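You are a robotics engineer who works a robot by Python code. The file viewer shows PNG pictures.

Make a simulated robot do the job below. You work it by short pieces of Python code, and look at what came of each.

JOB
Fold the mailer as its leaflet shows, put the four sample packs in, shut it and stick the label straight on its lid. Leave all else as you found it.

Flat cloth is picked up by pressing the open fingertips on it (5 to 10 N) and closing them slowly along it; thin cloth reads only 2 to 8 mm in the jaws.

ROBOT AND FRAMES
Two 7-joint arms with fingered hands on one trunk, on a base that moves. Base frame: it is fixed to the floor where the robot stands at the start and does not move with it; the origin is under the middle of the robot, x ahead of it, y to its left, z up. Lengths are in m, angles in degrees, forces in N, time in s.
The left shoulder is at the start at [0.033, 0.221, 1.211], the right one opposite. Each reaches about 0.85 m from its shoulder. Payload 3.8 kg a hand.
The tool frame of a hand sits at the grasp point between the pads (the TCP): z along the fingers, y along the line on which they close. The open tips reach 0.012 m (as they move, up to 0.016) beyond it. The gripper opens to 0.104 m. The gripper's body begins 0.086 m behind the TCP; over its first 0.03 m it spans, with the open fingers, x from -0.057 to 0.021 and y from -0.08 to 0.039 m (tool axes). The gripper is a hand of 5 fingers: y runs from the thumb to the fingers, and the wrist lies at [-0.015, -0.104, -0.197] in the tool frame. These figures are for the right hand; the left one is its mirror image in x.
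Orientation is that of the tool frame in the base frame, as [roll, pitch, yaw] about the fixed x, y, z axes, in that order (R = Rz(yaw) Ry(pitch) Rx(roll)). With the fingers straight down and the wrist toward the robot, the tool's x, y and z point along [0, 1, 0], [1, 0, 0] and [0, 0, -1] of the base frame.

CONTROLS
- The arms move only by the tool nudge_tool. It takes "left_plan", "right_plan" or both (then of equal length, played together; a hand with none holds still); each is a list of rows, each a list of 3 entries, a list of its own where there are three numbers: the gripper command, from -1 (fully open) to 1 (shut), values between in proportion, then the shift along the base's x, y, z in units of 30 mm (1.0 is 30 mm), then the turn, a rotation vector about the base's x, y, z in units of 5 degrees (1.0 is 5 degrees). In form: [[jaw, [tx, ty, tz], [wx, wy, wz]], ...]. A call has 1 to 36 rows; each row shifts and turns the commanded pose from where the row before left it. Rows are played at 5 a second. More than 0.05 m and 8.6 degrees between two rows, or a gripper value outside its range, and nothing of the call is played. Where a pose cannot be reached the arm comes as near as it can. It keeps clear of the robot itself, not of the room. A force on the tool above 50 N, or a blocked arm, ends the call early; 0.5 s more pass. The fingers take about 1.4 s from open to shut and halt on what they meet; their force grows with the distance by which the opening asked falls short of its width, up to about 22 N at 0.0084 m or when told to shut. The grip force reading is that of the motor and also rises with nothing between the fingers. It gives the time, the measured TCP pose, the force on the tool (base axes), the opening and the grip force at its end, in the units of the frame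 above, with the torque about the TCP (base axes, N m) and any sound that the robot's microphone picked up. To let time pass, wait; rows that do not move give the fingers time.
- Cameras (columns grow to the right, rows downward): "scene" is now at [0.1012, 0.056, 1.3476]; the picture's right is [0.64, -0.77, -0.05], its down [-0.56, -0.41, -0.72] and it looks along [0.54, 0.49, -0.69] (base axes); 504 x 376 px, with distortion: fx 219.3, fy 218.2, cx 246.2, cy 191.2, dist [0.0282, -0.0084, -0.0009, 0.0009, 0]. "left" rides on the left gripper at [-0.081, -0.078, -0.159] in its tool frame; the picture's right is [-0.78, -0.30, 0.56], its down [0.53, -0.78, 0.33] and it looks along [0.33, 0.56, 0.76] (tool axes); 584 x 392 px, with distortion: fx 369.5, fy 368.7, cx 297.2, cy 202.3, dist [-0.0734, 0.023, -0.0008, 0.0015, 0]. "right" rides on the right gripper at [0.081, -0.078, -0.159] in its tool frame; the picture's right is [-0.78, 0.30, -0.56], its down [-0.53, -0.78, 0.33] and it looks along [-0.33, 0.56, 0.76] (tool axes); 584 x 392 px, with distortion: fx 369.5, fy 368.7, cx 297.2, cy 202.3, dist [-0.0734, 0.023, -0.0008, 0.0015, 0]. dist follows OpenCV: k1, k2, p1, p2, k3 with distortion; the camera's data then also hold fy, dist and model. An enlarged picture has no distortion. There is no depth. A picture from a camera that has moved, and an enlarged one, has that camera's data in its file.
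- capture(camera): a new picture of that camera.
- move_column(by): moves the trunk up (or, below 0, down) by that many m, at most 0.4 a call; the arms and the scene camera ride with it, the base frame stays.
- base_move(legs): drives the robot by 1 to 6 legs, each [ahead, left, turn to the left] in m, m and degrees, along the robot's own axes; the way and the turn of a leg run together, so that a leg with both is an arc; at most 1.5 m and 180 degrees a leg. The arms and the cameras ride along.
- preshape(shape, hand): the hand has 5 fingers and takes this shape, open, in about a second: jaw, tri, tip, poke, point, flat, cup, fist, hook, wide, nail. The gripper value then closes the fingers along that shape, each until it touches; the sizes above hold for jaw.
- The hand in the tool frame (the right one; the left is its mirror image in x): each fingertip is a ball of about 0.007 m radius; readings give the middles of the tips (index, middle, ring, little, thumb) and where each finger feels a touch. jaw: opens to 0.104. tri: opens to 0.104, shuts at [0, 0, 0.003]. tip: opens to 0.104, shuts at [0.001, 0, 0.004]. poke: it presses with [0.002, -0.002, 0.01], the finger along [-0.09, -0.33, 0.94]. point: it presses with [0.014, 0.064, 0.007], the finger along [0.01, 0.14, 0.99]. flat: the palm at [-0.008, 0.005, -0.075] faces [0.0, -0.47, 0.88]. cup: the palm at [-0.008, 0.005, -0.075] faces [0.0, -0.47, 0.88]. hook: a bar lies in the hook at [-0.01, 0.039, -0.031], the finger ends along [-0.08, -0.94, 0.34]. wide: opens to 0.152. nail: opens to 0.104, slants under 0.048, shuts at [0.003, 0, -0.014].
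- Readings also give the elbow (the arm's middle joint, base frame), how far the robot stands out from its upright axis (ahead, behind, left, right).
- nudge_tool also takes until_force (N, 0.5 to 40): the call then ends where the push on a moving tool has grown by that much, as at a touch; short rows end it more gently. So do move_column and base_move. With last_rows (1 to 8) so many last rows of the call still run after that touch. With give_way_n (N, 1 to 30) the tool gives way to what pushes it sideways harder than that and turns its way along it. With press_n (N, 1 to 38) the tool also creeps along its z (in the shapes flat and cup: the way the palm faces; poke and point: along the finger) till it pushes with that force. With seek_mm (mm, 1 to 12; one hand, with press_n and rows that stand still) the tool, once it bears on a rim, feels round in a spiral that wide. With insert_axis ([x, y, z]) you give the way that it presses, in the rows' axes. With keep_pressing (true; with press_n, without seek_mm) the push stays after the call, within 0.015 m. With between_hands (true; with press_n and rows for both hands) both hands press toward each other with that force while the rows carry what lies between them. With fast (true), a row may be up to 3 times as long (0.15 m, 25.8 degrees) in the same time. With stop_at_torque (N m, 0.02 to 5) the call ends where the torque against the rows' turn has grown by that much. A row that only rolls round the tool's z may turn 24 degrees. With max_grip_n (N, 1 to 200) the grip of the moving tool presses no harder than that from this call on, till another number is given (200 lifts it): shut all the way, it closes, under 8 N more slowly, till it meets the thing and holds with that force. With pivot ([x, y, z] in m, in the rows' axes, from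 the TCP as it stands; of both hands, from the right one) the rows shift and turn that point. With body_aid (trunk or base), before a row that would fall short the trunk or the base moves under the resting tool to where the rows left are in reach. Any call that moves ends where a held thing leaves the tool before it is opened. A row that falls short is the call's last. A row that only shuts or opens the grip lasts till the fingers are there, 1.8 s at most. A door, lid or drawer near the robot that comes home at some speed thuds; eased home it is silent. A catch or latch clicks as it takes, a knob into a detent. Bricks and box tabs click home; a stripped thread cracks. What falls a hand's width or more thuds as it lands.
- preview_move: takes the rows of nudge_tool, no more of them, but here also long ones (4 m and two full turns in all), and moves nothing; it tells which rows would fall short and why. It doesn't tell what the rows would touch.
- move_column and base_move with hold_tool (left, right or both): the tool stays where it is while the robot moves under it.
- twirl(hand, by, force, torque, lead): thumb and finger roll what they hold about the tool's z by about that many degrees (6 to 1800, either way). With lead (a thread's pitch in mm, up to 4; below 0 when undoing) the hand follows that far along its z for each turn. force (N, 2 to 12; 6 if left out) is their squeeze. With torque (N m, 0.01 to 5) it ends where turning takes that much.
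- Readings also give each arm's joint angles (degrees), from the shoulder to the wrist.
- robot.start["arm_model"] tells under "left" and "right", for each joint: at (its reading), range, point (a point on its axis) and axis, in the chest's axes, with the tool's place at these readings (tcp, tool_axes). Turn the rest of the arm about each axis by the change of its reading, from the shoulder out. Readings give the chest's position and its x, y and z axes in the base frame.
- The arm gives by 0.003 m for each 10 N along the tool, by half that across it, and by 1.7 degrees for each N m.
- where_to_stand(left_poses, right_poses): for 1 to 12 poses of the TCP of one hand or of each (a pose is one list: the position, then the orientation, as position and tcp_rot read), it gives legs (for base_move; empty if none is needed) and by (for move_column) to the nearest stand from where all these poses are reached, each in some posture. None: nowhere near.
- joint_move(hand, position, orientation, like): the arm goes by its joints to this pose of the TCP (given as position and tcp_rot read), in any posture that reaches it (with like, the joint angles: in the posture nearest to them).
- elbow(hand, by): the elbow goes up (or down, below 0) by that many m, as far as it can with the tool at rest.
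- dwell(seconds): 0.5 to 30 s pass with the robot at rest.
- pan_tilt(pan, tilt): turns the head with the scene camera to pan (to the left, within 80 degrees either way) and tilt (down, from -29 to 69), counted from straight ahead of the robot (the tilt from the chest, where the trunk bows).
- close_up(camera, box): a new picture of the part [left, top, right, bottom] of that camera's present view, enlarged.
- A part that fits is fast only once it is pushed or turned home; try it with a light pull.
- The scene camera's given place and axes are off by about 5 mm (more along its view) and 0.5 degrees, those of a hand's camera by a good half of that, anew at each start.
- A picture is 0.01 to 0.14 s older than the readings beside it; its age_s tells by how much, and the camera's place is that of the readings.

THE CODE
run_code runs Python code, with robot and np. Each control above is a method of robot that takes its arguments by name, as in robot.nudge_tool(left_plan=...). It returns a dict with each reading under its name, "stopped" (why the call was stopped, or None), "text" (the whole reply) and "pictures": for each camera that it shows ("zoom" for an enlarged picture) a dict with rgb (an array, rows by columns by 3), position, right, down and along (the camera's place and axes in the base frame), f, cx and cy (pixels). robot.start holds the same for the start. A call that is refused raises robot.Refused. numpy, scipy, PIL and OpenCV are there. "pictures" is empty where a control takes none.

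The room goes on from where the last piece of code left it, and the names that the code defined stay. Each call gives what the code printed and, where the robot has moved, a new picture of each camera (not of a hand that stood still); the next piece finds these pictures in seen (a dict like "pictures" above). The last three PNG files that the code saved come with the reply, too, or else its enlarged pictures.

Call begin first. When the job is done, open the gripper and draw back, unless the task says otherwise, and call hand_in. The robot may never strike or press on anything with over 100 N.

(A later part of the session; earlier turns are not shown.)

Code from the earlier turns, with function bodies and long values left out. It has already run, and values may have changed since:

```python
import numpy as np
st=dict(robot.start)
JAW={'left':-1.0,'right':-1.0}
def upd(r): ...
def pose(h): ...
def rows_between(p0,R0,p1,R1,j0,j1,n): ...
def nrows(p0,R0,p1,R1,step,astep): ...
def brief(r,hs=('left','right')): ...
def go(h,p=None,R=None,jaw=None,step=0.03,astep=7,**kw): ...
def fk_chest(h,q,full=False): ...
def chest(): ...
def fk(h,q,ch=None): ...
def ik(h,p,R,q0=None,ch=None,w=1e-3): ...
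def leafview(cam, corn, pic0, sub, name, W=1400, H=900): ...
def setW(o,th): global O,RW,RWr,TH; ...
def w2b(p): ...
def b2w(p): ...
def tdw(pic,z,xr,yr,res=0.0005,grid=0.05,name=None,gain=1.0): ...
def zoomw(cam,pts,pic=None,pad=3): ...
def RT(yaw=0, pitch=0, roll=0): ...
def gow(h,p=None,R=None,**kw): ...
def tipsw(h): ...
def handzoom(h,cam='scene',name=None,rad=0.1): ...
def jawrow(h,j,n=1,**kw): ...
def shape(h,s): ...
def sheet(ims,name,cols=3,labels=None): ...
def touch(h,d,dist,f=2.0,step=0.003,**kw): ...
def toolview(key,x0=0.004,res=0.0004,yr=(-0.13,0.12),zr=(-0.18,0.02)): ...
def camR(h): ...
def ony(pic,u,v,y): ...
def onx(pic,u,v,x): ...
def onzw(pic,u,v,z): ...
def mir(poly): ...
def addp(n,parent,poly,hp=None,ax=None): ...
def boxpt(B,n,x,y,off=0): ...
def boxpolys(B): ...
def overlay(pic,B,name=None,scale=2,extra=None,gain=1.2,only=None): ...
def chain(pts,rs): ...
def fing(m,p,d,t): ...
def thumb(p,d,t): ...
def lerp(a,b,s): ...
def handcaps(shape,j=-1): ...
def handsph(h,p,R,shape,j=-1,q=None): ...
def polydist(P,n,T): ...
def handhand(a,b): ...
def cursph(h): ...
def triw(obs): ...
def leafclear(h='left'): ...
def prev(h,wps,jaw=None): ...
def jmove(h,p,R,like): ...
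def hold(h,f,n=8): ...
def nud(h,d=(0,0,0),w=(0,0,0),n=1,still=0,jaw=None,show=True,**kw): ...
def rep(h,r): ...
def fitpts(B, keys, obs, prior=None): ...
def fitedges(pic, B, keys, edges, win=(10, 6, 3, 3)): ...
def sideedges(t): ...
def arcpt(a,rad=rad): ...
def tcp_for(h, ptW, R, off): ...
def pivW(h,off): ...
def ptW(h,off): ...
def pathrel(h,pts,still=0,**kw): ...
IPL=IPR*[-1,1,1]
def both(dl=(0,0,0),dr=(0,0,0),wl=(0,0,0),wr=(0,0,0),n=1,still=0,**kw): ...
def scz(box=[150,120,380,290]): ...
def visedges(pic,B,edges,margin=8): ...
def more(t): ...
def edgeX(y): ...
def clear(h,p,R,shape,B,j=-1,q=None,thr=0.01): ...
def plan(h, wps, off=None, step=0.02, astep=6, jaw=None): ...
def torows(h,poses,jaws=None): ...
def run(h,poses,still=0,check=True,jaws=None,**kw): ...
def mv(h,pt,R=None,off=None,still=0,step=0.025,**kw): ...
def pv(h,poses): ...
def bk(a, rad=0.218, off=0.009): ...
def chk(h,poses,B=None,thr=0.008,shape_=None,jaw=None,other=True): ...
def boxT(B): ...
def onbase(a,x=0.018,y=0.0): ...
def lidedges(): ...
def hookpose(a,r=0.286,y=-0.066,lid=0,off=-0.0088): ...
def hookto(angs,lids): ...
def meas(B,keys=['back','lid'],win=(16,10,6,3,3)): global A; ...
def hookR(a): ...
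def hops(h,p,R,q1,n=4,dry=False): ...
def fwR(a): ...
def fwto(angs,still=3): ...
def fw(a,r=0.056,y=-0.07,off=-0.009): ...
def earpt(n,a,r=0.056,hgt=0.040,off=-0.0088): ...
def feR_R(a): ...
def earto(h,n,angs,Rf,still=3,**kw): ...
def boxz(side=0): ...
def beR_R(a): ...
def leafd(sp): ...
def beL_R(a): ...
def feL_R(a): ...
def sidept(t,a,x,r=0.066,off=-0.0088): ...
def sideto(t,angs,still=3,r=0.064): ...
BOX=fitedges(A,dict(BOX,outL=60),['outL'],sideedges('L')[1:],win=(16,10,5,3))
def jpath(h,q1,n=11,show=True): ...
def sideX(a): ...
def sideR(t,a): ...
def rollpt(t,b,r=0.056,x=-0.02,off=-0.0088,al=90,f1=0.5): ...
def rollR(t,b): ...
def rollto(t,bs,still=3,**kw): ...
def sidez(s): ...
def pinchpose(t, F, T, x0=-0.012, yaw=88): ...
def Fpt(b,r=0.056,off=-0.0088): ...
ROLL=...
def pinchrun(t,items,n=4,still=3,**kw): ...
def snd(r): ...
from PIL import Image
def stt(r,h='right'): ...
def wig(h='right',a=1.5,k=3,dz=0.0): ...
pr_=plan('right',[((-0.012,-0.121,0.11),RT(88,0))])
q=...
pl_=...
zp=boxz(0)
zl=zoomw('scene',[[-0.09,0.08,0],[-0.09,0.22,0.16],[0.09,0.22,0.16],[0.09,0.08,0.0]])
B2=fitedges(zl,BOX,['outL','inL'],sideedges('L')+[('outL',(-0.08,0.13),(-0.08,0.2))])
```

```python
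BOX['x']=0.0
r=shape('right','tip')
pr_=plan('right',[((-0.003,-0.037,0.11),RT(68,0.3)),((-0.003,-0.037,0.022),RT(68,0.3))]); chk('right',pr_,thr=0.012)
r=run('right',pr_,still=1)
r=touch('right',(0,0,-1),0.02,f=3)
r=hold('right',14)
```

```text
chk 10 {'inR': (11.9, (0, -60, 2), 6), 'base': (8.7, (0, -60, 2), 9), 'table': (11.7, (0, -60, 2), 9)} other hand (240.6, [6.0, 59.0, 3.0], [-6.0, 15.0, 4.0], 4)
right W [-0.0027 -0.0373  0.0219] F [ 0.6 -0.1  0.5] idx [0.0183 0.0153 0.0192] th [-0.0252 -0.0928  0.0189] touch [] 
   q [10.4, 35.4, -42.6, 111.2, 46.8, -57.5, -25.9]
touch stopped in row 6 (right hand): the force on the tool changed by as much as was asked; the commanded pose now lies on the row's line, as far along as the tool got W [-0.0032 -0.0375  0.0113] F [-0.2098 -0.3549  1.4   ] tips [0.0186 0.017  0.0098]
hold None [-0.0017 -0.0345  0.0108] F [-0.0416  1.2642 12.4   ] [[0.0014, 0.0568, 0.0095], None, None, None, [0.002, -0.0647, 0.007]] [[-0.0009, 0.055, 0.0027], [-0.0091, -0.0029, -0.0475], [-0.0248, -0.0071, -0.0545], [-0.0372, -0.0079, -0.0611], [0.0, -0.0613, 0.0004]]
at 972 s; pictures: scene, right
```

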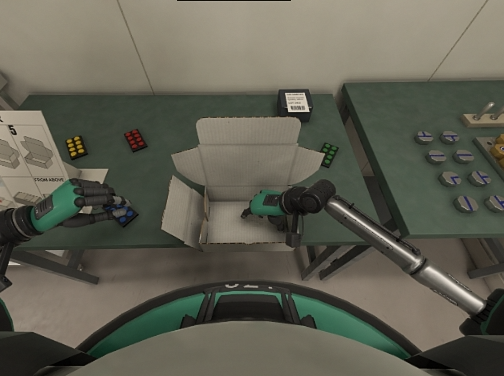

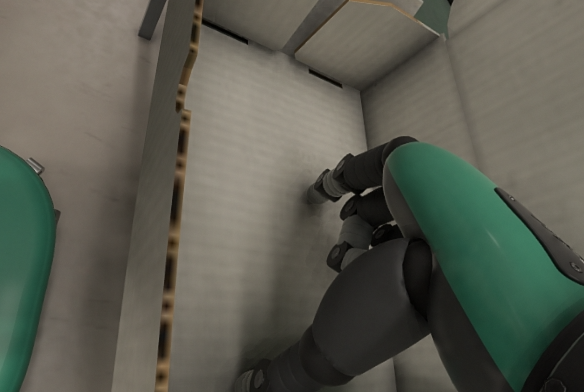

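```python
r=shape('left','point')
def armchk(h,poses,shape_=None,j=None,every=3):
    q=st[h+'_joint angles']; sh=shape_ or st[h+'_shape']; j=JAW[h] if j is None else j; ml=1; me=0
    for i,(p,R) in enumerate(poses):
        q,e,ea=ik(h,w2b(p),R,q0=q); l=leafd(handsph(h,p,R,sh,j,q)); ml=min(ml,l); me=max(me,e)
        if i%every==0 or i==len(poses)-1: print(i,p.round(3),np.round(q,0),round(e,4),'leaf',round(l,3))
    print('min leaf',round(ml,3),'max err',round(me,4))
p0=sidept('L',60,sideX(60),0.064)[0]
wps=[(p0+[-0.01,0.07,0.06],sideR('L',62)),(p0+[0,0.012,0.008],sideR('L',62))]
pl_=plan('left',wps,IPL); chk('left',pl_,thr=0.012); pv('left',pl_); armchk('left',pl_)
print(ptW('left',IPL))
for b in (0,20,45,70,90,112):
    p,Bq=rollpt('L',b); R=rollR('L',b); tp=tcp_for('left',p,R,IPL); q,e,ea=ik('left',w2b(tp),R,q0=st['left_joint angles']); print(b,p.round(3),tp.round(3),np.round(q),round(e,4),clear('left',tp,R,'point',Bq,-1,q,0.006),round(leafd(handsph('left',tp,R,'point',-1,q)),3), handhand(handsph('left',tp,R,'point',-1,q),cursph('right'))[0])
```

```text
chk 10 {} other hand (158.4, [-14.0, 62.0, 0.0], [6.0, 53.0, -12.0], 9)
10 every row is in reach
0 [-0.044  0.271  0.156] [-35.  29.  26. 108. 128. -72. -97.] 0.0001 leaf 0.168
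3 [-0.054  0.271  0.099] [ -34.   22.   24.  100.  128.  -73. -107.] 0.0001 leaf 0.158
6 [-0.057  0.257  0.048] [ -31.   16.   21.   91.  128.  -74. -117.] 0.0001 leaf 0.152
9 [-0.05   0.213  0.009] [ -27.   12.   16.   85.  125.  -73. -122.] 0.0001 leaf 0.16
min leaf 0.152 max err 0.0002
[-0.0345  0.2288  0.2229]
0 [-0.022  0.135  0.144] [-0.018  0.181  0.099] [-15.  32.   4.  98. 115. -76. -96.] 0.0011 {'inL': (0.0, (-14, 62, 0))} 0.11 134.6
20 [-0.022  0.114  0.144] [-0.018  0.165  0.104] [-16.  34.   2. 105. 110. -71. -89.] 0.001 {'inL': (0.0, (-14, 62, 0))} 0.133 115.4
45 [-0.022  0.09   0.134] [-0.019  0.145  0.101] [-15.  35.  -1. 111. 100. -67. -81.] 0.0012 {'inL': (0.0, (-14, 62, 0))} 0.161 89.8
70 [-0.022  0.072  0.115] [-0.02   0.133  0.094] [-12.  33.  -5. 117.  82. -69. -67.] 0.0018 {'inL': (0.0, (-14, 62, 0))} 0.197 67.1
90 [-0.022  0.064  0.096] [-0.021  0.128  0.085] [ -9.  30.  -8. 120.  68. -75. -58.] 0.0021 {'inL': (0.0, (-14, 62, 0))} 0.223 56.4
112 [-0.022  0.064  0.073] [-0.021  0.128  0.07 ] [ -6.  28. -11. 119.  58. -79. -54.] 0.0023 {'strL': (3.5, (-16, 10, -29)), 'inL': (-0.0, (-14, 62, 0))} 0.239 52.1
at 976 s; pictures: scene, left
```

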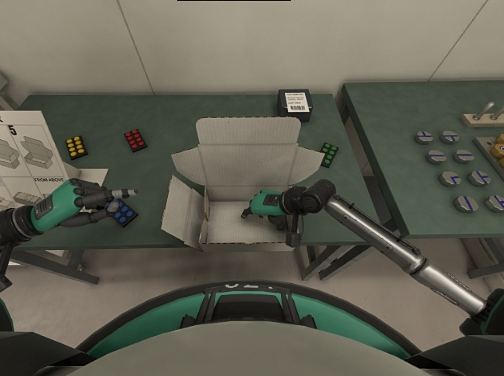

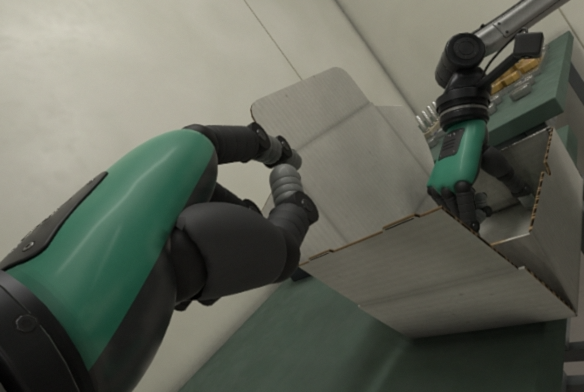

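```python
def packd(sp):
    c=np.array([0.04,0.385]); P,r_,_=sp; d=np.maximum(np.linalg.norm(P[:,:2]-c,axis=1)-0.06,0); return float((np.hypot(d,np.maximum(P[:,2]-0.022,0))-r_).min())
q=st['left_joint angles']; m=1
for p,R in pl_:
    q,e,ea=ik('left',w2b(p),R,q0=q); m=min(m,packd(handsph('left',p,R,'point',-1,q)))
print('pack',m)
if m>0.01:
    r=run('left',pl_,still=1)
    r=sideto('L',[68,75,85,90])
```

```text
pack 0.06827034618754352
left W [-0.0516  0.2128  0.0068] F [0.  0.  0.5] idx [-0.0398  0.178   0.0589] th [-0.0682  0.2046  0.0468] touch [] 
   q [-27.3, 11.3, 16.0, 85.0, 124.3, -73.3, -122.1]
left W [-0.0268  0.1805  0.0235] F [-0.3  1.  -0.2] idx [-0.0242  0.1366  0.0717] th [-0.0434  0.1732  0.0637] touch [[-0.0265, 0.1292, 0.072], None, None, None, None] 
    left_mean force: [0.01, 0.93, -0.22]
   q [-17.8, 22.2, 5.5, 86.7, 115.7, -74.8, -110.2]
at 984 s; pictures: scene, left
```

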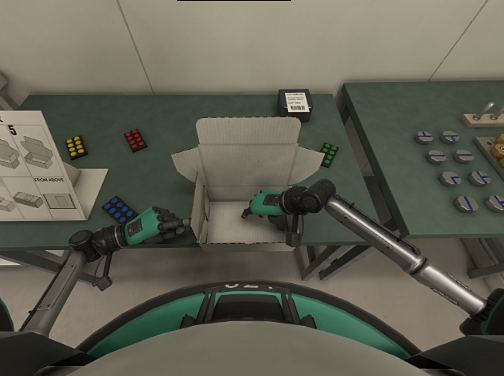

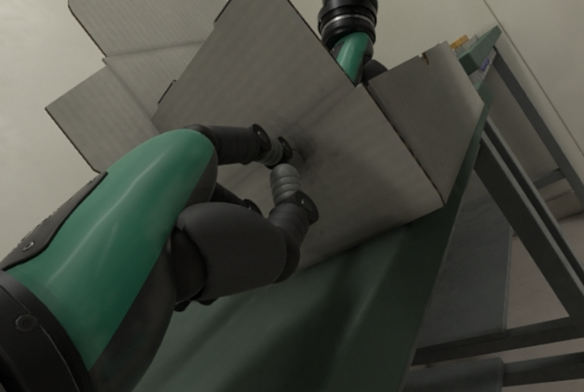

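```python
r=rollto('L',[0],still=1)
r=rollto('L',[10,20,30,45],still=2)
zp=boxz(1); Bq=rollpt('L',45)[1]; overlay(zp,Bq,'a.png',only=['outL','inL','strL'])
```

```text
left W [-0.0184  0.1794  0.0984] F [ 0.3  0.9 -0.2] idx [-0.0234  0.1333  0.1425] th [-0.0351  0.172   0.1385] touch [[-0.0254, 0.125, 0.1417], None, None, None, None] 
   q [-15.2, 31.5, 4.2, 98.8, 114.8, -76.4, -95.3]
left W [-0.0185  0.1452  0.101 ] F [0.3 1.6 0.6] idx [-0.0221  0.0906  0.1344] th [-0.0338  0.1295  0.1393] touch [[-0.025, 0.0808, 0.1336], None, None, None, None] 
    left_mean force: [-0.14, 1.78, 0.6]
   q [-15.4, 35.4, -1.3, 110.8, 101.0, -66.7, -81.6]
at 992 s; pictures: scene, left, a.png
```

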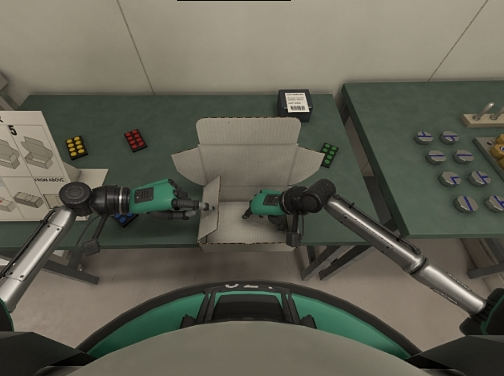

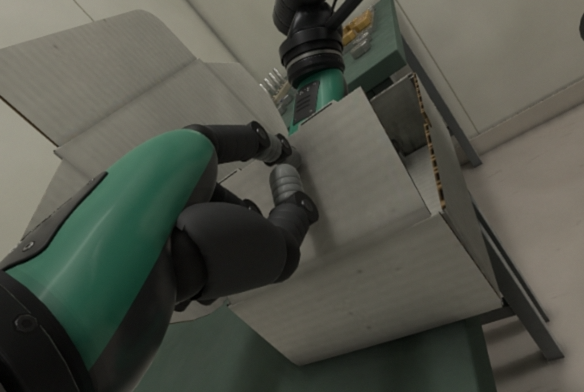

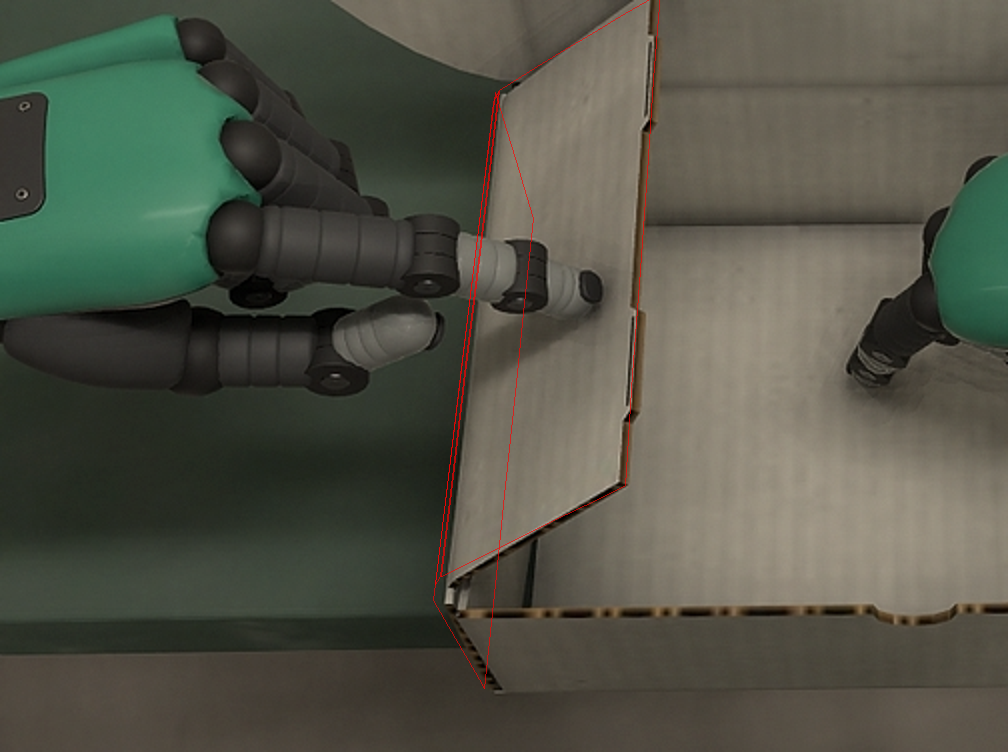

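```python
BOX['y']=0.0005
r=rollto('L',[58,70,80],still=1)
r=rollto('L',[90,100],still=1)
zp=boxz(1); Bq=rollpt('L',100)[1]; overlay(zp,Bq,'a.png',only=['outL','inL','strL'])
```

```text
left W [-0.021   0.1299  0.09  ] F [ 0.9 -0.2  1.9] idx [-0.0223  0.0687  0.1059] th [-0.0334  0.1036  0.1231] touch [[-0.0214, 0.0659, 0.1016], None, None, None, None] 
   q [-9.4, 40.8, -11.5, 118.8, 79.5, -63.6, -59.7]
left W [-0.0215  0.1248  0.0784] F [ 0.  -0.3  2. ] idx [-0.0233  0.0618  0.0853] th [-0.0334  0.094   0.1077] touch [[-0.0219, 0.0615, 0.0798], None, None, None, None] 
   q [-4.2, 40.9, -18.0, 119.8, 69.0, -66.8, -51.2]
at 999 s; pictures: scene, right, left, a.png
```

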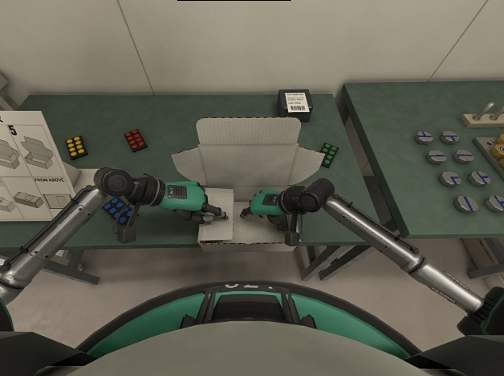

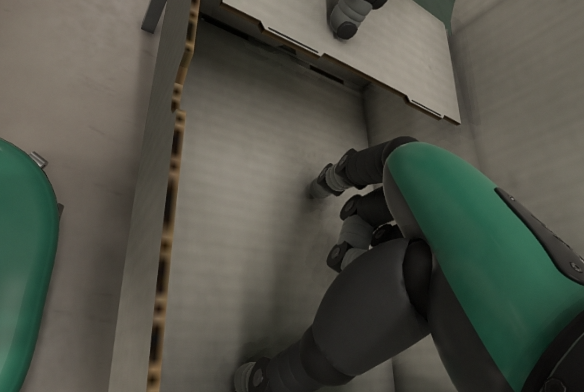

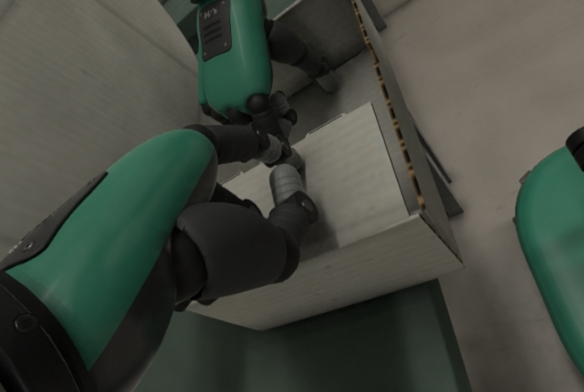

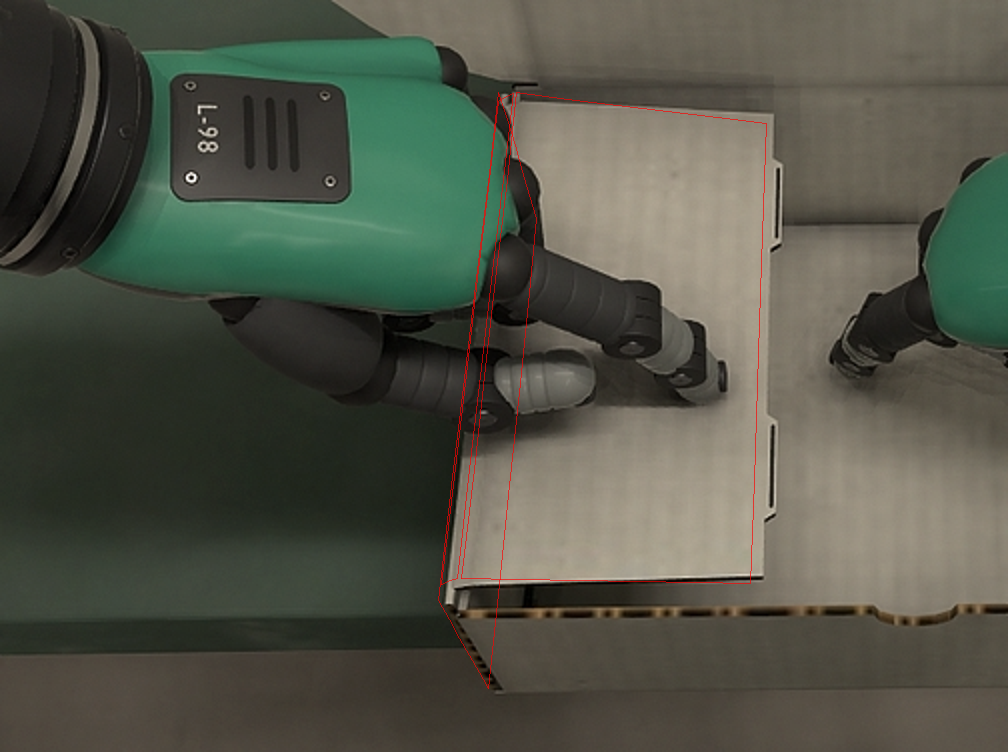

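```python
r=rollto('L',[106,112],still=6)
r=rollto('L',[100,85,70],still=0)
p0,R0,j0=pinchpose('L',*ROLL[0][:2]); print(p0,j0,R0.as_euler('xyz',degrees=True))
pl_=plan('left',[(ptW('left',[0,0,0])+[0,0.02,0.04],RT(-80,35)),(p0+[0,0.01,0.035],R0)]); pv('left',pl_); armchk('left',pl_)
```

```text
left W [-0.0209  0.1267  0.0713] F [ 0.6 -0.7  1.8] idx [-0.0229  0.0634  0.0739] th [-0.0325  0.0941  0.0986] touch [[-0.0222, 0.0643, 0.0689], None, None, None, None] 
    left_mean force: [0.0, -0.08, 1.42]
   q [-1.6, 40.6, -20.8, 119.4, 64.6, -69.1, -47.8]
left W [-0.0212  0.1307  0.0943] F [1.1 0.5 0.1] idx [-0.0232  0.0709  0.1149] th [-0.0345  0.1071  0.129 ] touch [] 
   q [-11.7, 40.7, -9.1, 117.6, 85.5, -62.0, -65.5]
[-0.0138  0.1376  0.1096] -0.9448655214020235 [134.6485  -0.      18.55  ]
6 every row is in reach
0 [-0.021  0.137  0.108] [-13.  40.  -5. 116.  93. -64. -71.] 0.0003 leaf 0.185
3 [-0.019  0.15   0.138] [-13.  36.   1. 109. 109. -73. -83.] 0.0002 leaf 0.145
5 [-0.014  0.148  0.145] [ -7.  33.  -1. 102. 115. -81. -88.] 0.0002 leaf 0.118
min leaf 0.118 max err 0.0003
at 1006 s; pictures: scene, left
```

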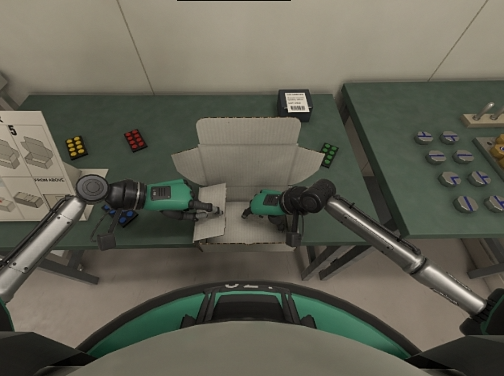

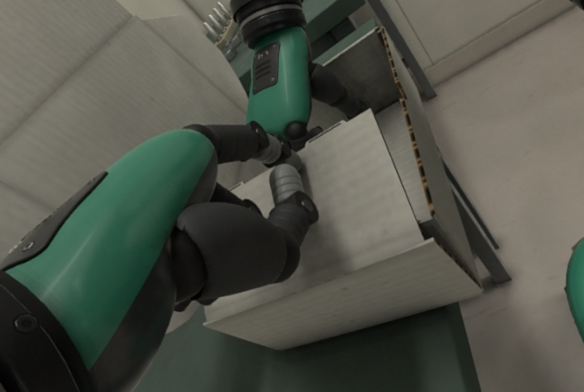

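```python
pl_=plan('left',[(ptW('left',[0,0,0])+[0,0.02,0.045],RT(-80,30)),(p0+[0,0.02,0.045],RT(-88,38))]); 
r=run('left',pl_,still=2)
zp=boxz(1); B2=dict(BOX); B2.update(outL=72,strL=37,inL=38)
overlay(zp,B2,'a.png',only=['outL','inL','strL']); print(leafclear())
```

```text
left W [-0.0136  0.1588  0.1532] F [ 0.6 -0.6 -0.2] idx [-0.0266  0.1098  0.1911] th [-0.0313  0.15    0.1926] touch [] 
    left_mean force: [-0.28, 0.4, 0.17]
   q [-7.5, 38.7, -0.9, 106.8, 111.9, -78.2, -83.1]
0.13
at 1011 s; pictures: scene, left, a.png
```

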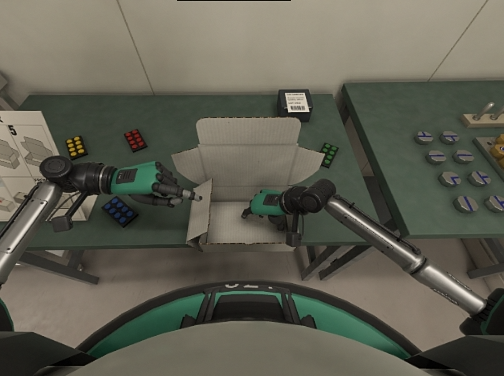

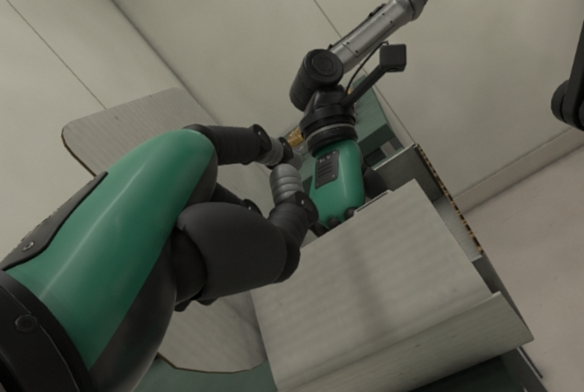

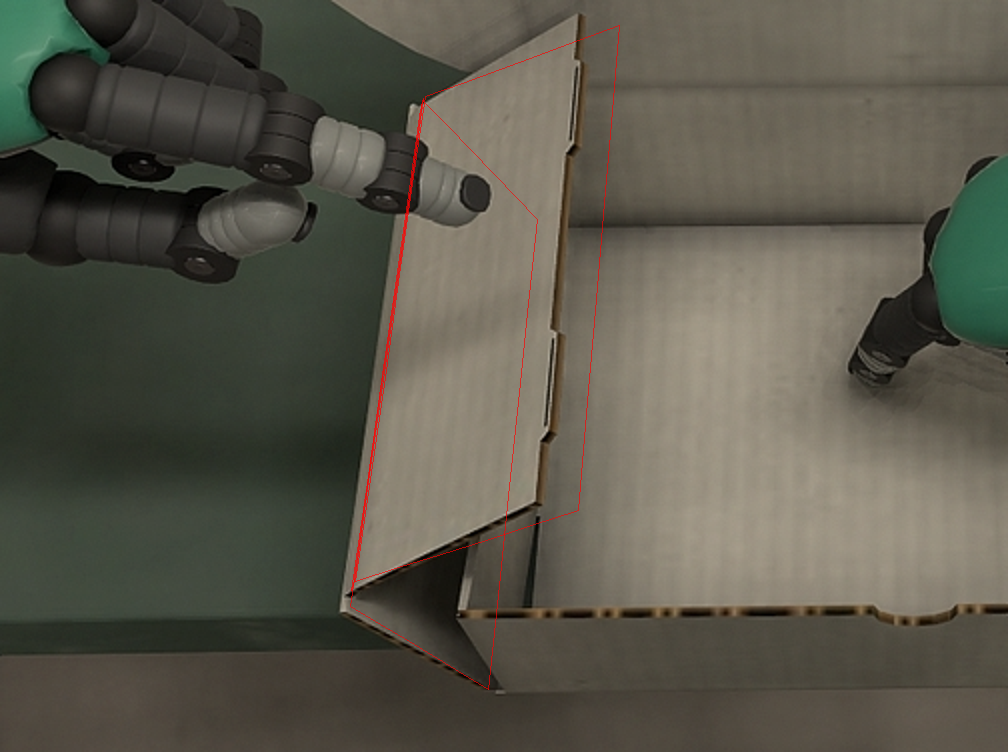

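```python
B2.update(outL=71,strL=34,inL=34)
B3=fitedges(zp,B2,['outL','inL'],sideedges('L')+[('outL',(-0.08,0.13),(-0.08,0.2))])
overlay(zp,B3,'a.png',only=['outL','inL','strL'])
print(clear('left',ptW('left',[0,0,0]),pose('left')[1],'jaw',B3,-1,st['left_joint angles'],0.03))
r=shape('left','jaw')
print(clear('left',p0,R0,'jaw',B3,j0,st['left_joint angles'],0.02))
pl_=plan('left',[(p0,R0)],step=0.01); chk('left',pl_,B=B3,thr=0.015); pv('left',pl_)
q=st['left_joint angles']
for F,T,b,a in ROLL:
    p,R,j=pinchpose('L',F,T); q,e,ea=ik('left',w2b(p),R,q0=q); Bq=dict(BOX); Bq.update(outL=a,strL=b/2,inL=b/2)
    print(b,p.round(3),round(j,2),np.round(q),round(e,4),clear('left',p,R,'jaw',Bq,j,q,0.003),handhand(handsph('left',p,R,'jaw',j,q),cursph('right'))[0])
```

```text
{'outL': 68.4133, 'inL': 37.2238} n 55 med 0.71
{}
{'outL': (15.3, (0, -59, 2)), 'strL': (15.5, (0, -59, 2)), 'inL': (6.7, (11, 58, 4))}
chk 5 {'inL': (7.7, (11, 59, 4), 4)} other hand (97.5, [11.0, 59.0, 4.0], [8.0, 26.0, -80.0], 4)
5 every row is in reach
75 [-0.014  0.138  0.11 ] -0.94 [ -6.  32.  -5.  96. 114. -80. -93.] 0.0005 {} 97.9
75 [-0.014  0.102  0.095] -0.52 [ -5.  29.  -9.  97. 109. -76. -92.] 0.0002 {'outL': (0.1, (0, -48, 2))} 61.4
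90 [-0.014  0.1    0.081] -0.25 [ -3.  33. -14. 106.  92. -71. -79.] 0.0005 {'outL': (-0.1, (0, -41, 2)), 'inL': (-0.7, (11, 40, 4))} 52.1
105 [-0.014  0.099  0.071] -0.19 [ -1.  35. -18. 109.  83. -70. -71.] 0.0003 {'outL': (-0.2, (0, -39, 2)), 'inL': (-0.7, (11, 38, 4))} 46.2
120 [-0.014  0.1    0.061] -0.09 [  1.  35. -21. 110.  76. -71. -66.] 0.0002 {'outL': (-0.3, (0, -36, 2)), 'inL': (-0.7, (11, 35, 4))} 43.7
135 [-0.014  0.102  0.052] 0.06 [  4.  35. -25. 111.  68. -73. -60.] 0.0003 {'outL': (-0.4, (0, -32, 3)), 'inL': (-0.7, (11, 31, 4))} 42.8
150 [-0.014  0.107  0.043] 0.25 [  6.  35. -28. 111.  62. -75. -56.] 0.0002 {'outL': (-0.5, (0, -27, 3)), 'strL': (2.9, (-6, -33, -48)), 'inL': (-0.6, (11, 26, 4))} 45.1
162 [-0.014  0.112  0.035] 0.44 [  5.  35. -28. 110.  62. -74. -57.] 0.0 {'outL': (-0.6, (0, -23, 3)), 'inL': (-0.5, (11, 22, 4))} 49.1
172 [-0.014  0.116  0.031] 0.62 [  5.  35. -27. 109.  63. -73. -58.] 0.0001 {'outL': (-0.6, (0, -18, 3)), 'inL': (-0.4, (11, 17, 4))} 54.9
180 [-0.014  0.12   0.028] 0.76 [  5.  36. -28. 109.  62. -74. -58.] 0.0 {'feL': (-1.0, (11, 13, 4)), 'beL': (-1.0, (27, 14, 0)), 'outL': (-0.7, (0, -14, 3)), 'inL': (-0.3, (11, 13, 4))} 59.0
at 1014 s; pictures: scene, left, a.png
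```

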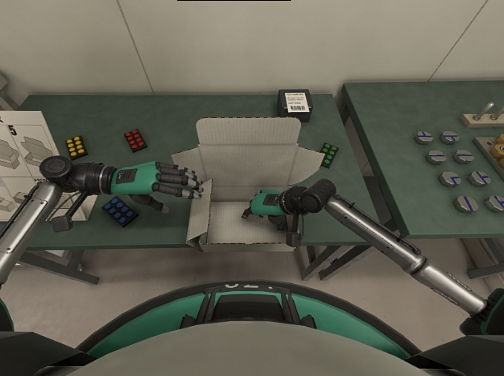

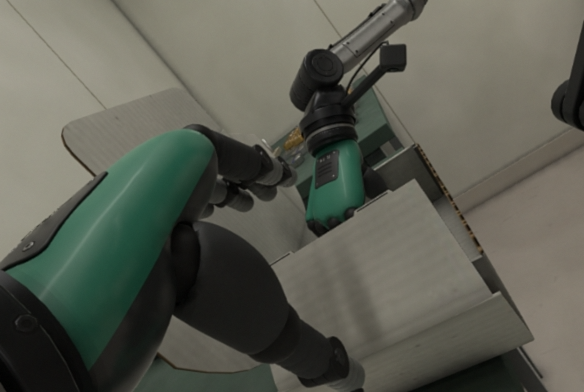

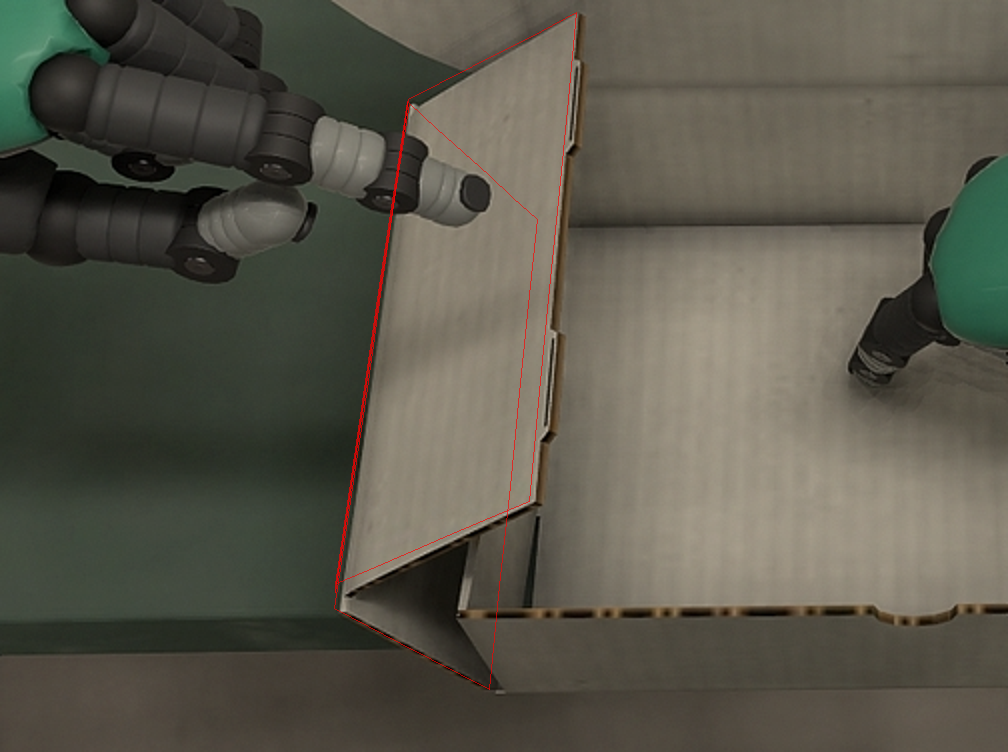

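```python
r=run('left',pl_,still=1)
r=pinchrun('L',ROLL[1:2],n=8,max_grip_n=22)
r=pinchrun('L',ROLL[2:4])
r=pinchrun('L',ROLL[4:6])
zp=boxz(1); Bq=dict(BOX); Bq.update(outL=90,strL=67,inL=68); overlay(zp,Bq,'a.png',only=['outL','inL','strL'])
```

```text
left W [-0.0157  0.1353  0.1088] F [-0.1  0.7  0. ] idx [-0.0203  0.0922  0.1474] th [-0.0175  0.1756  0.065 ] touch [] 
   q [-6.1, 31.8, -4.7, 96.7, 113.4, -80.1, -93.2]
left W [-0.0118  0.1113  0.0956] F [0.2 0.8 0.9] idx [-0.0161  0.0773  0.1207] th [-0.0131  0.1363  0.0666] touch [None, None, None, None, [-0.0124, 0.1276, 0.0668]] stopped in row 8 (left hand): the held thing left the tool; the commanded pose is now the measured one
   q [-5.5, 29.9, -7.8, 97.5, 109.2, -76.6, -92.4]
   open 0.0759 grip 4.7 []
left W [-0.0139  0.0989  0.073 ] F [-0.1  0.   1.2] idx [-0.0184  0.0614  0.082 ] th [-0.0149  0.1363  0.0575] touch [None, [-0.0003, 0.0588, 0.0731], None, None, None] 
    left_mean force: [-0.19, 0.11, 0.93]
   q [-0.9, 36.1, -18.5, 109.1, 84.6, -68.7, -71.4]
   open 0.0621 grip 0.1 []
left W [-0.013   0.1019  0.0524] F [-0.1 -1.4  1.5] idx [-0.0183  0.0712  0.051 ] th [-0.0144  0.131   0.0471] touch [[-0.0186, 0.0753, 0.0464], None, [0.0161, 0.0782, 0.0493], None, None] 
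    left_mean force: [0.67, -0.4, 2.55]
   q [4.8, 36.7, -26.7, 111.1, 68.8, -71.3, -58.5]
   open 0.0455 grip 0.6 []
at 1027 s; pictures: scene, left, a.png
```

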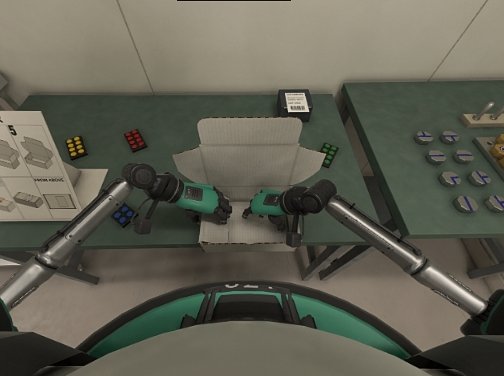

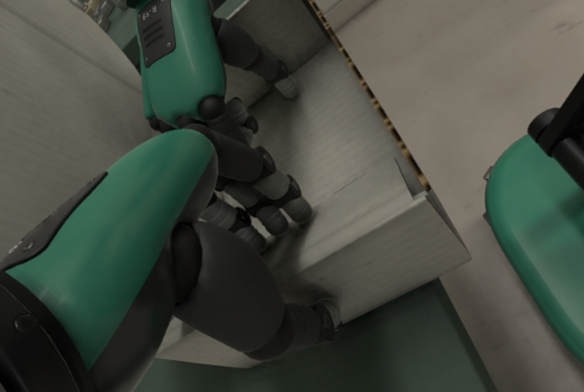

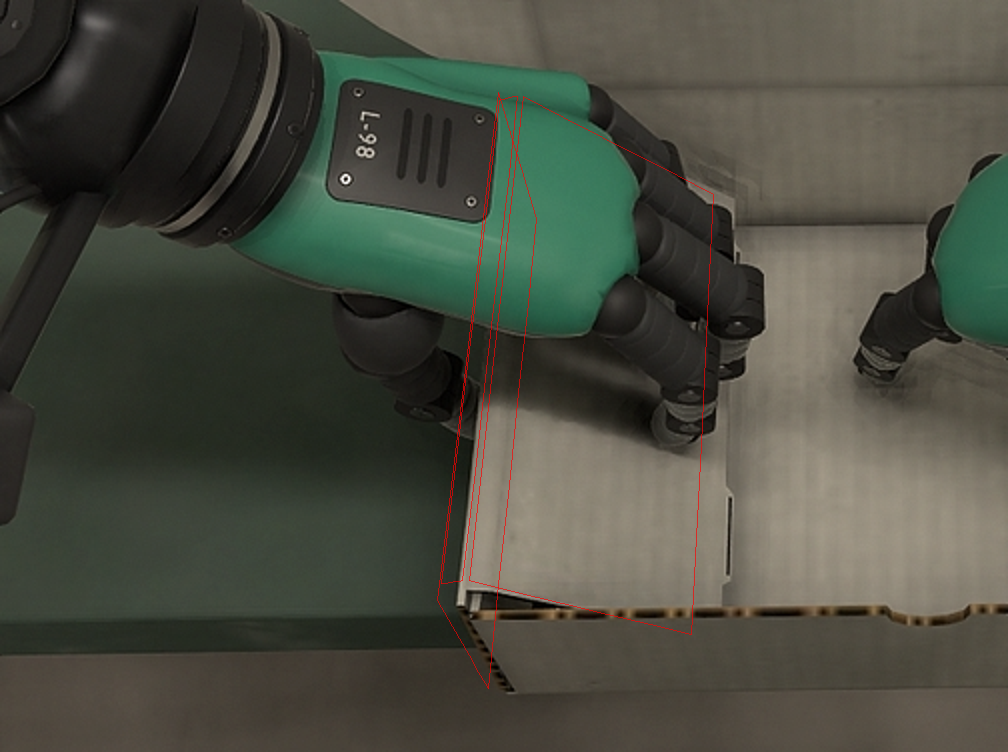

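```python
def lidE():
    E=[('tuck',(.381,-.08),(.381,.08))]
    for s,t in ((1,'L'),(-1,'R')): E+=[('dust'+t,(.224,s*.1805),(.279,s*.1805)),('dust'+t,(.279,s*.1805),(.303,s*.112)),('tuck',(.312,s*.107),(.36,s*.107))]
    return E
zq=zoomw('scene',[[-0.09,-0.2,0],[-0.09,0.2,0],[0.09,-0.2,0.31],[0.09,0.2,0.31]])
B2=fitedges(zq,Bq,['x','y','yaw','lid'],lidE()+[('front',(-.1555,-.11),(-.1555,-0.02)),('front',(-.1555,.11),(-.1555,0.02))])
overlay(zq,B2,'a.png',only=['outL','inL','strL','lid','dustL','dustR','tuck','front','base','outR'])
```

```text
{'x': -0.0003, 'y': -0.0029, 'yaw': 0.706, 'lid': -1.8443} n 132 med 0.31
at 1029 s; pictures: a.png
```

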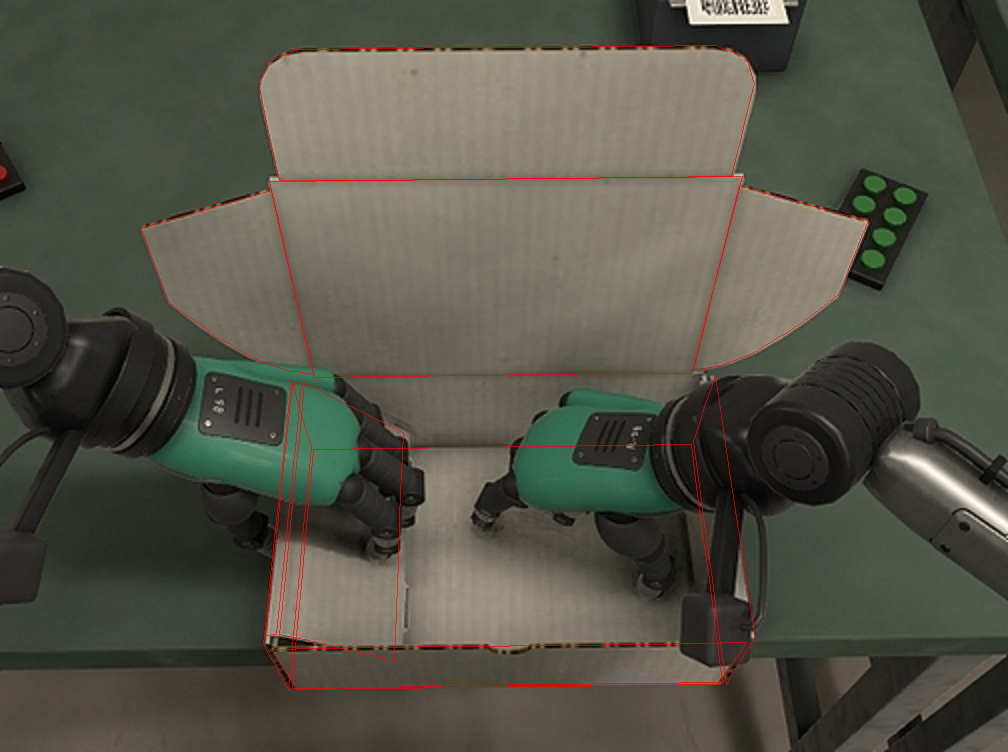

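```python
BOX.update(x=B2['x'],y=B2['y'],yaw=B2['yaw'],lid=B2['lid'])
def Fp(b,r): 
    p,_=rollpt('L',b,r=r); return (p[1]-BOX['y'],p[2])
it=[(Fp(148,0.061),(0.134,0.036)),(Fp(158,0.063),(0.134,0.027))]
print(it)
q=st['left_joint angles']
for (F,T),b in zip(it,(148,158)):
    p,R,j=pinchpose('L',F,T); Bq=dict(BOX); Bq.update(outL=90,strL=b/2,inL=b/2); print(p,j,clear('left',p,R,'jaw',Bq,j,q,0.005))
r=pinchrun('L',it[:1]); r=pinchrun('L',it[1:])
```

```text
[((np.float64(0.07593959800897539), np.float64(0.03651887736887052)), (0.134, 0.036)), ((np.float64(0.08371639328456543), np.float64(0.02768612354442382)), (0.134, 0.027))]
[-0.014   0.1014  0.0393] 0.1657724172713659 {'outL': (-0.4, (0, -30, 3)), 'strL': (0.9, (-6, -34, -48)), 'inL': (-0.4, (11, 29, 4))}
[-0.014   0.1053  0.0304] 0.31673227959419853 {'outL': (-0.4, (0, -26, 3)), 'strL': (3.1, (-6, -32, -54)), 'inL': (-0.2, (11, 25, 4))}
left W [-0.0151  0.1005  0.0367] F [ 0.1 -1.1  1.9] idx [-0.0198  0.0719  0.0336] th [-0.0165  0.1284  0.0334] touch [[-0.0198, 0.0763, 0.0299], None, [0.0129, 0.0797, 0.0332], None, [-0.0161, 0.1216, 0.0336]] 
    left_mean force: [-0.39, -0.15, 2.38]
   q [6.0, 36.0, -29.3, 110.2, 64.3, -71.6, -56.9]
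   open 0.0432 grip 0.7 []
left W [-0.0136  0.1076  0.0322] F [-0.4  1.   1.2] idx [-0.0184  0.0824  0.0278] th [-0.0143  0.1299  0.0297] touch [[-0.0191, 0.0874, 0.0262], None, None, None, [-0.0141, 0.1238, 0.029]] 
    left_mean force: [-0.85, 0.6, 2.63]
   q [5.8, 36.3, -29.3, 109.4, 64.4, -71.2, -57.8]
   open 0.0345 grip 3.3 []
at 1036 s; pictures: scene, left
```

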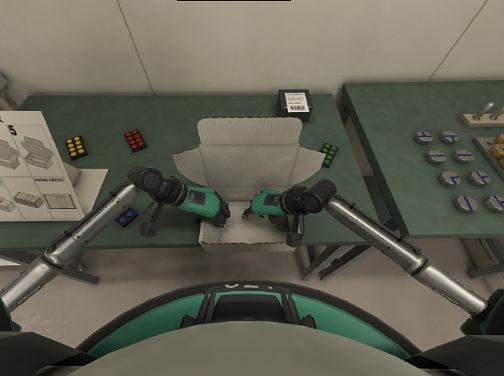

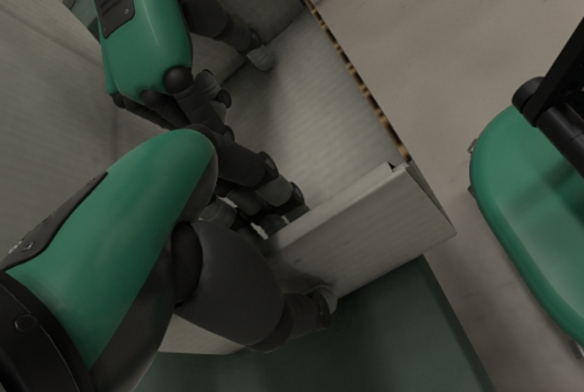

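```python
for j in (0.45,0.58,0.72,0.86):
    op=st['left_opening']; F=np.array(st['left_contact_force'])@RW
    r=nud('left',(0,0.0022,0.0),jaw=j,n=2,still=3,show=False); stt(r,'left'); print('    th',tipsw('left')[4],'idx',tipsw('left')[0])
    F=np.array(r['left_contact_force'])@RW
    if abs(F[1])>4 or r['left_gripper_force']>18: break
z=robot.close_up(camera='right',box=[170,0,400,150])['pictures']['zoom']; Image.fromarray(np.clip(z['rgb'].astype(float)*1.8,0,255).astype(np.uint8)).resize((1168,784),Image.LANCZOS).save('l2.png')
```

```text
open 0.0283 grip 2.0 F [1.  1.2 1. ] W [-0.0136  0.1111  0.0314] []
    th [-0.014   0.1311  0.0283] idx [-0.0185  0.0897  0.0273]
  open 0.0254 grip 9.8 F [0.1 2.3 1.9] W [-0.013   0.1117  0.0305] []
    th [-0.0133  0.1289  0.028 ] idx [-0.0188  0.0923  0.0266]
  open 0.0225 grip 21.9 F [-0.5  0.2 -0.7] W [-0.0132  0.113   0.0302] []
    th [-0.0135  0.1281  0.0285] idx [-0.0183  0.0947  0.0277]
at 1043 s; pictures: scene, left, l2.png
```

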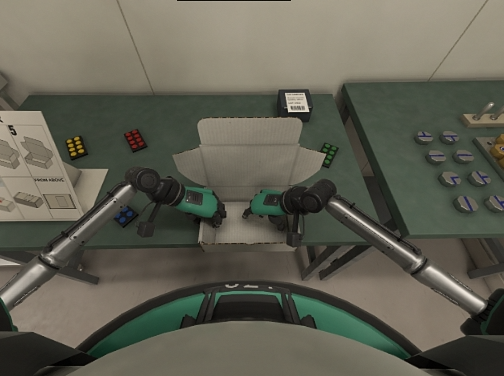

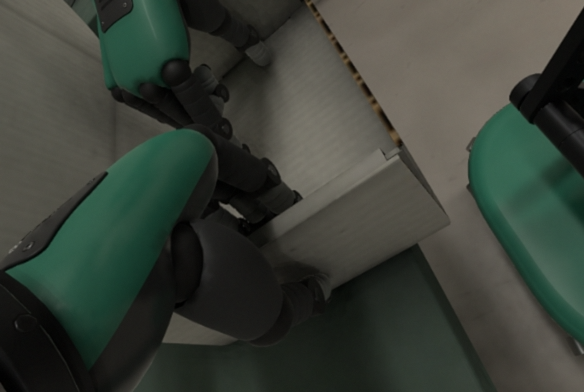

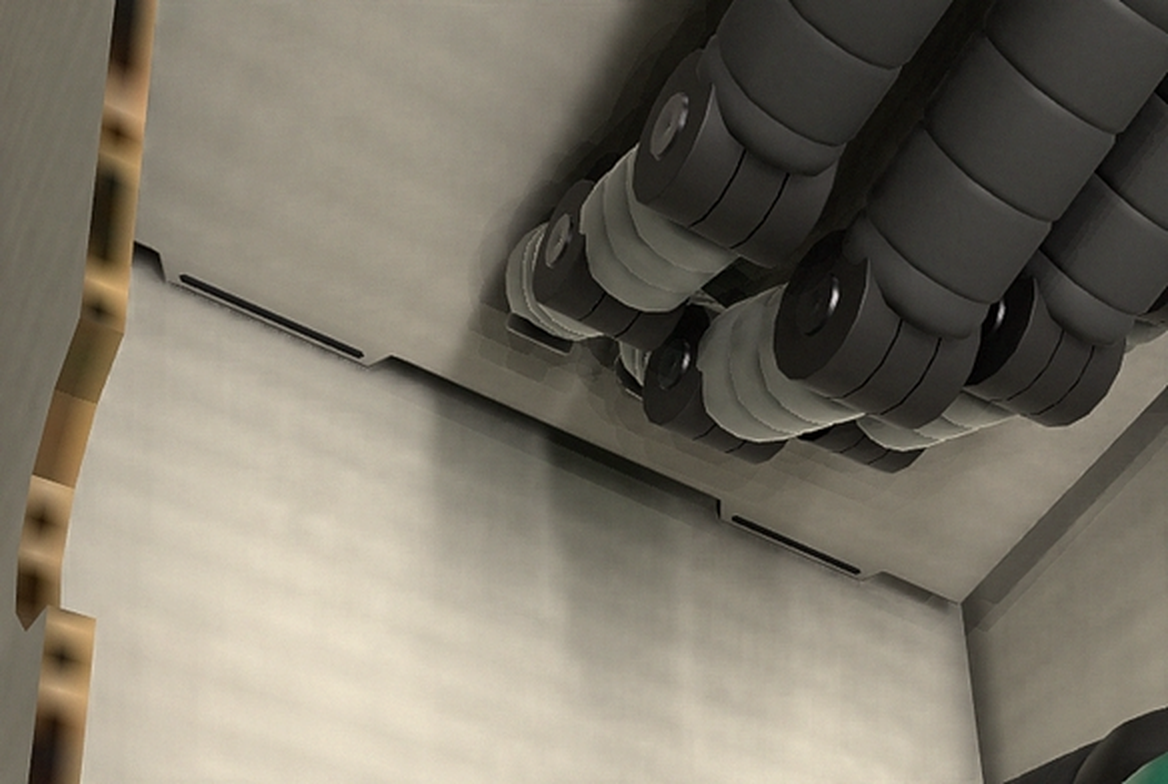

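```python
r=nud('left',(0,0.0,0.001),jaw=1.0,n=1,still=5,show=False); stt(r,'left')
for i in range(5):
    r=wig('left',a=-1.5,k=3)
    F=np.array(r['left_mean force'])@RW
    if r['left_opening']<0.0105 or snd(r): break
    d=np.clip(np.array([F[0]*0.0001,F[1]*0.0004,max(F[2]+1,0)*0.0002]),-0.002,0.002)
    r=nud('left',d,n=1,still=2,show=False); stt(r,'left')
    if r['left_opening']<0.0105 or snd(r): break
z=robot.close_up(camera='right',box=[170,0,400,150])['pictures']['zoom']; Image.fromarray(np.clip(z['rgb'].astype(float)*1.8,0,255).astype(np.uint8)).resize((1168,784),Image.LANCZOS).save('l2.png')
```

```text
open 0.0186 grip 21.8 F [ 0.1  4.1 -0.3] W [-0.013   0.115   0.0302] []
  open 0.0159 grip 21.8 F [-1.1  3.4 -0.5] W [-0.0135  0.1165  0.0298] []
  open 0.0159 grip 22.1 F [-1.7  3.7  0.2] W [-0.0134  0.1167  0.0296] []
  open 0.0087 grip 21.8 F [-1.1  5.3 -0.5] W [-0.0132  0.1178  0.0303] []
at 1055 s; pictures: scene, left, l2.png
```

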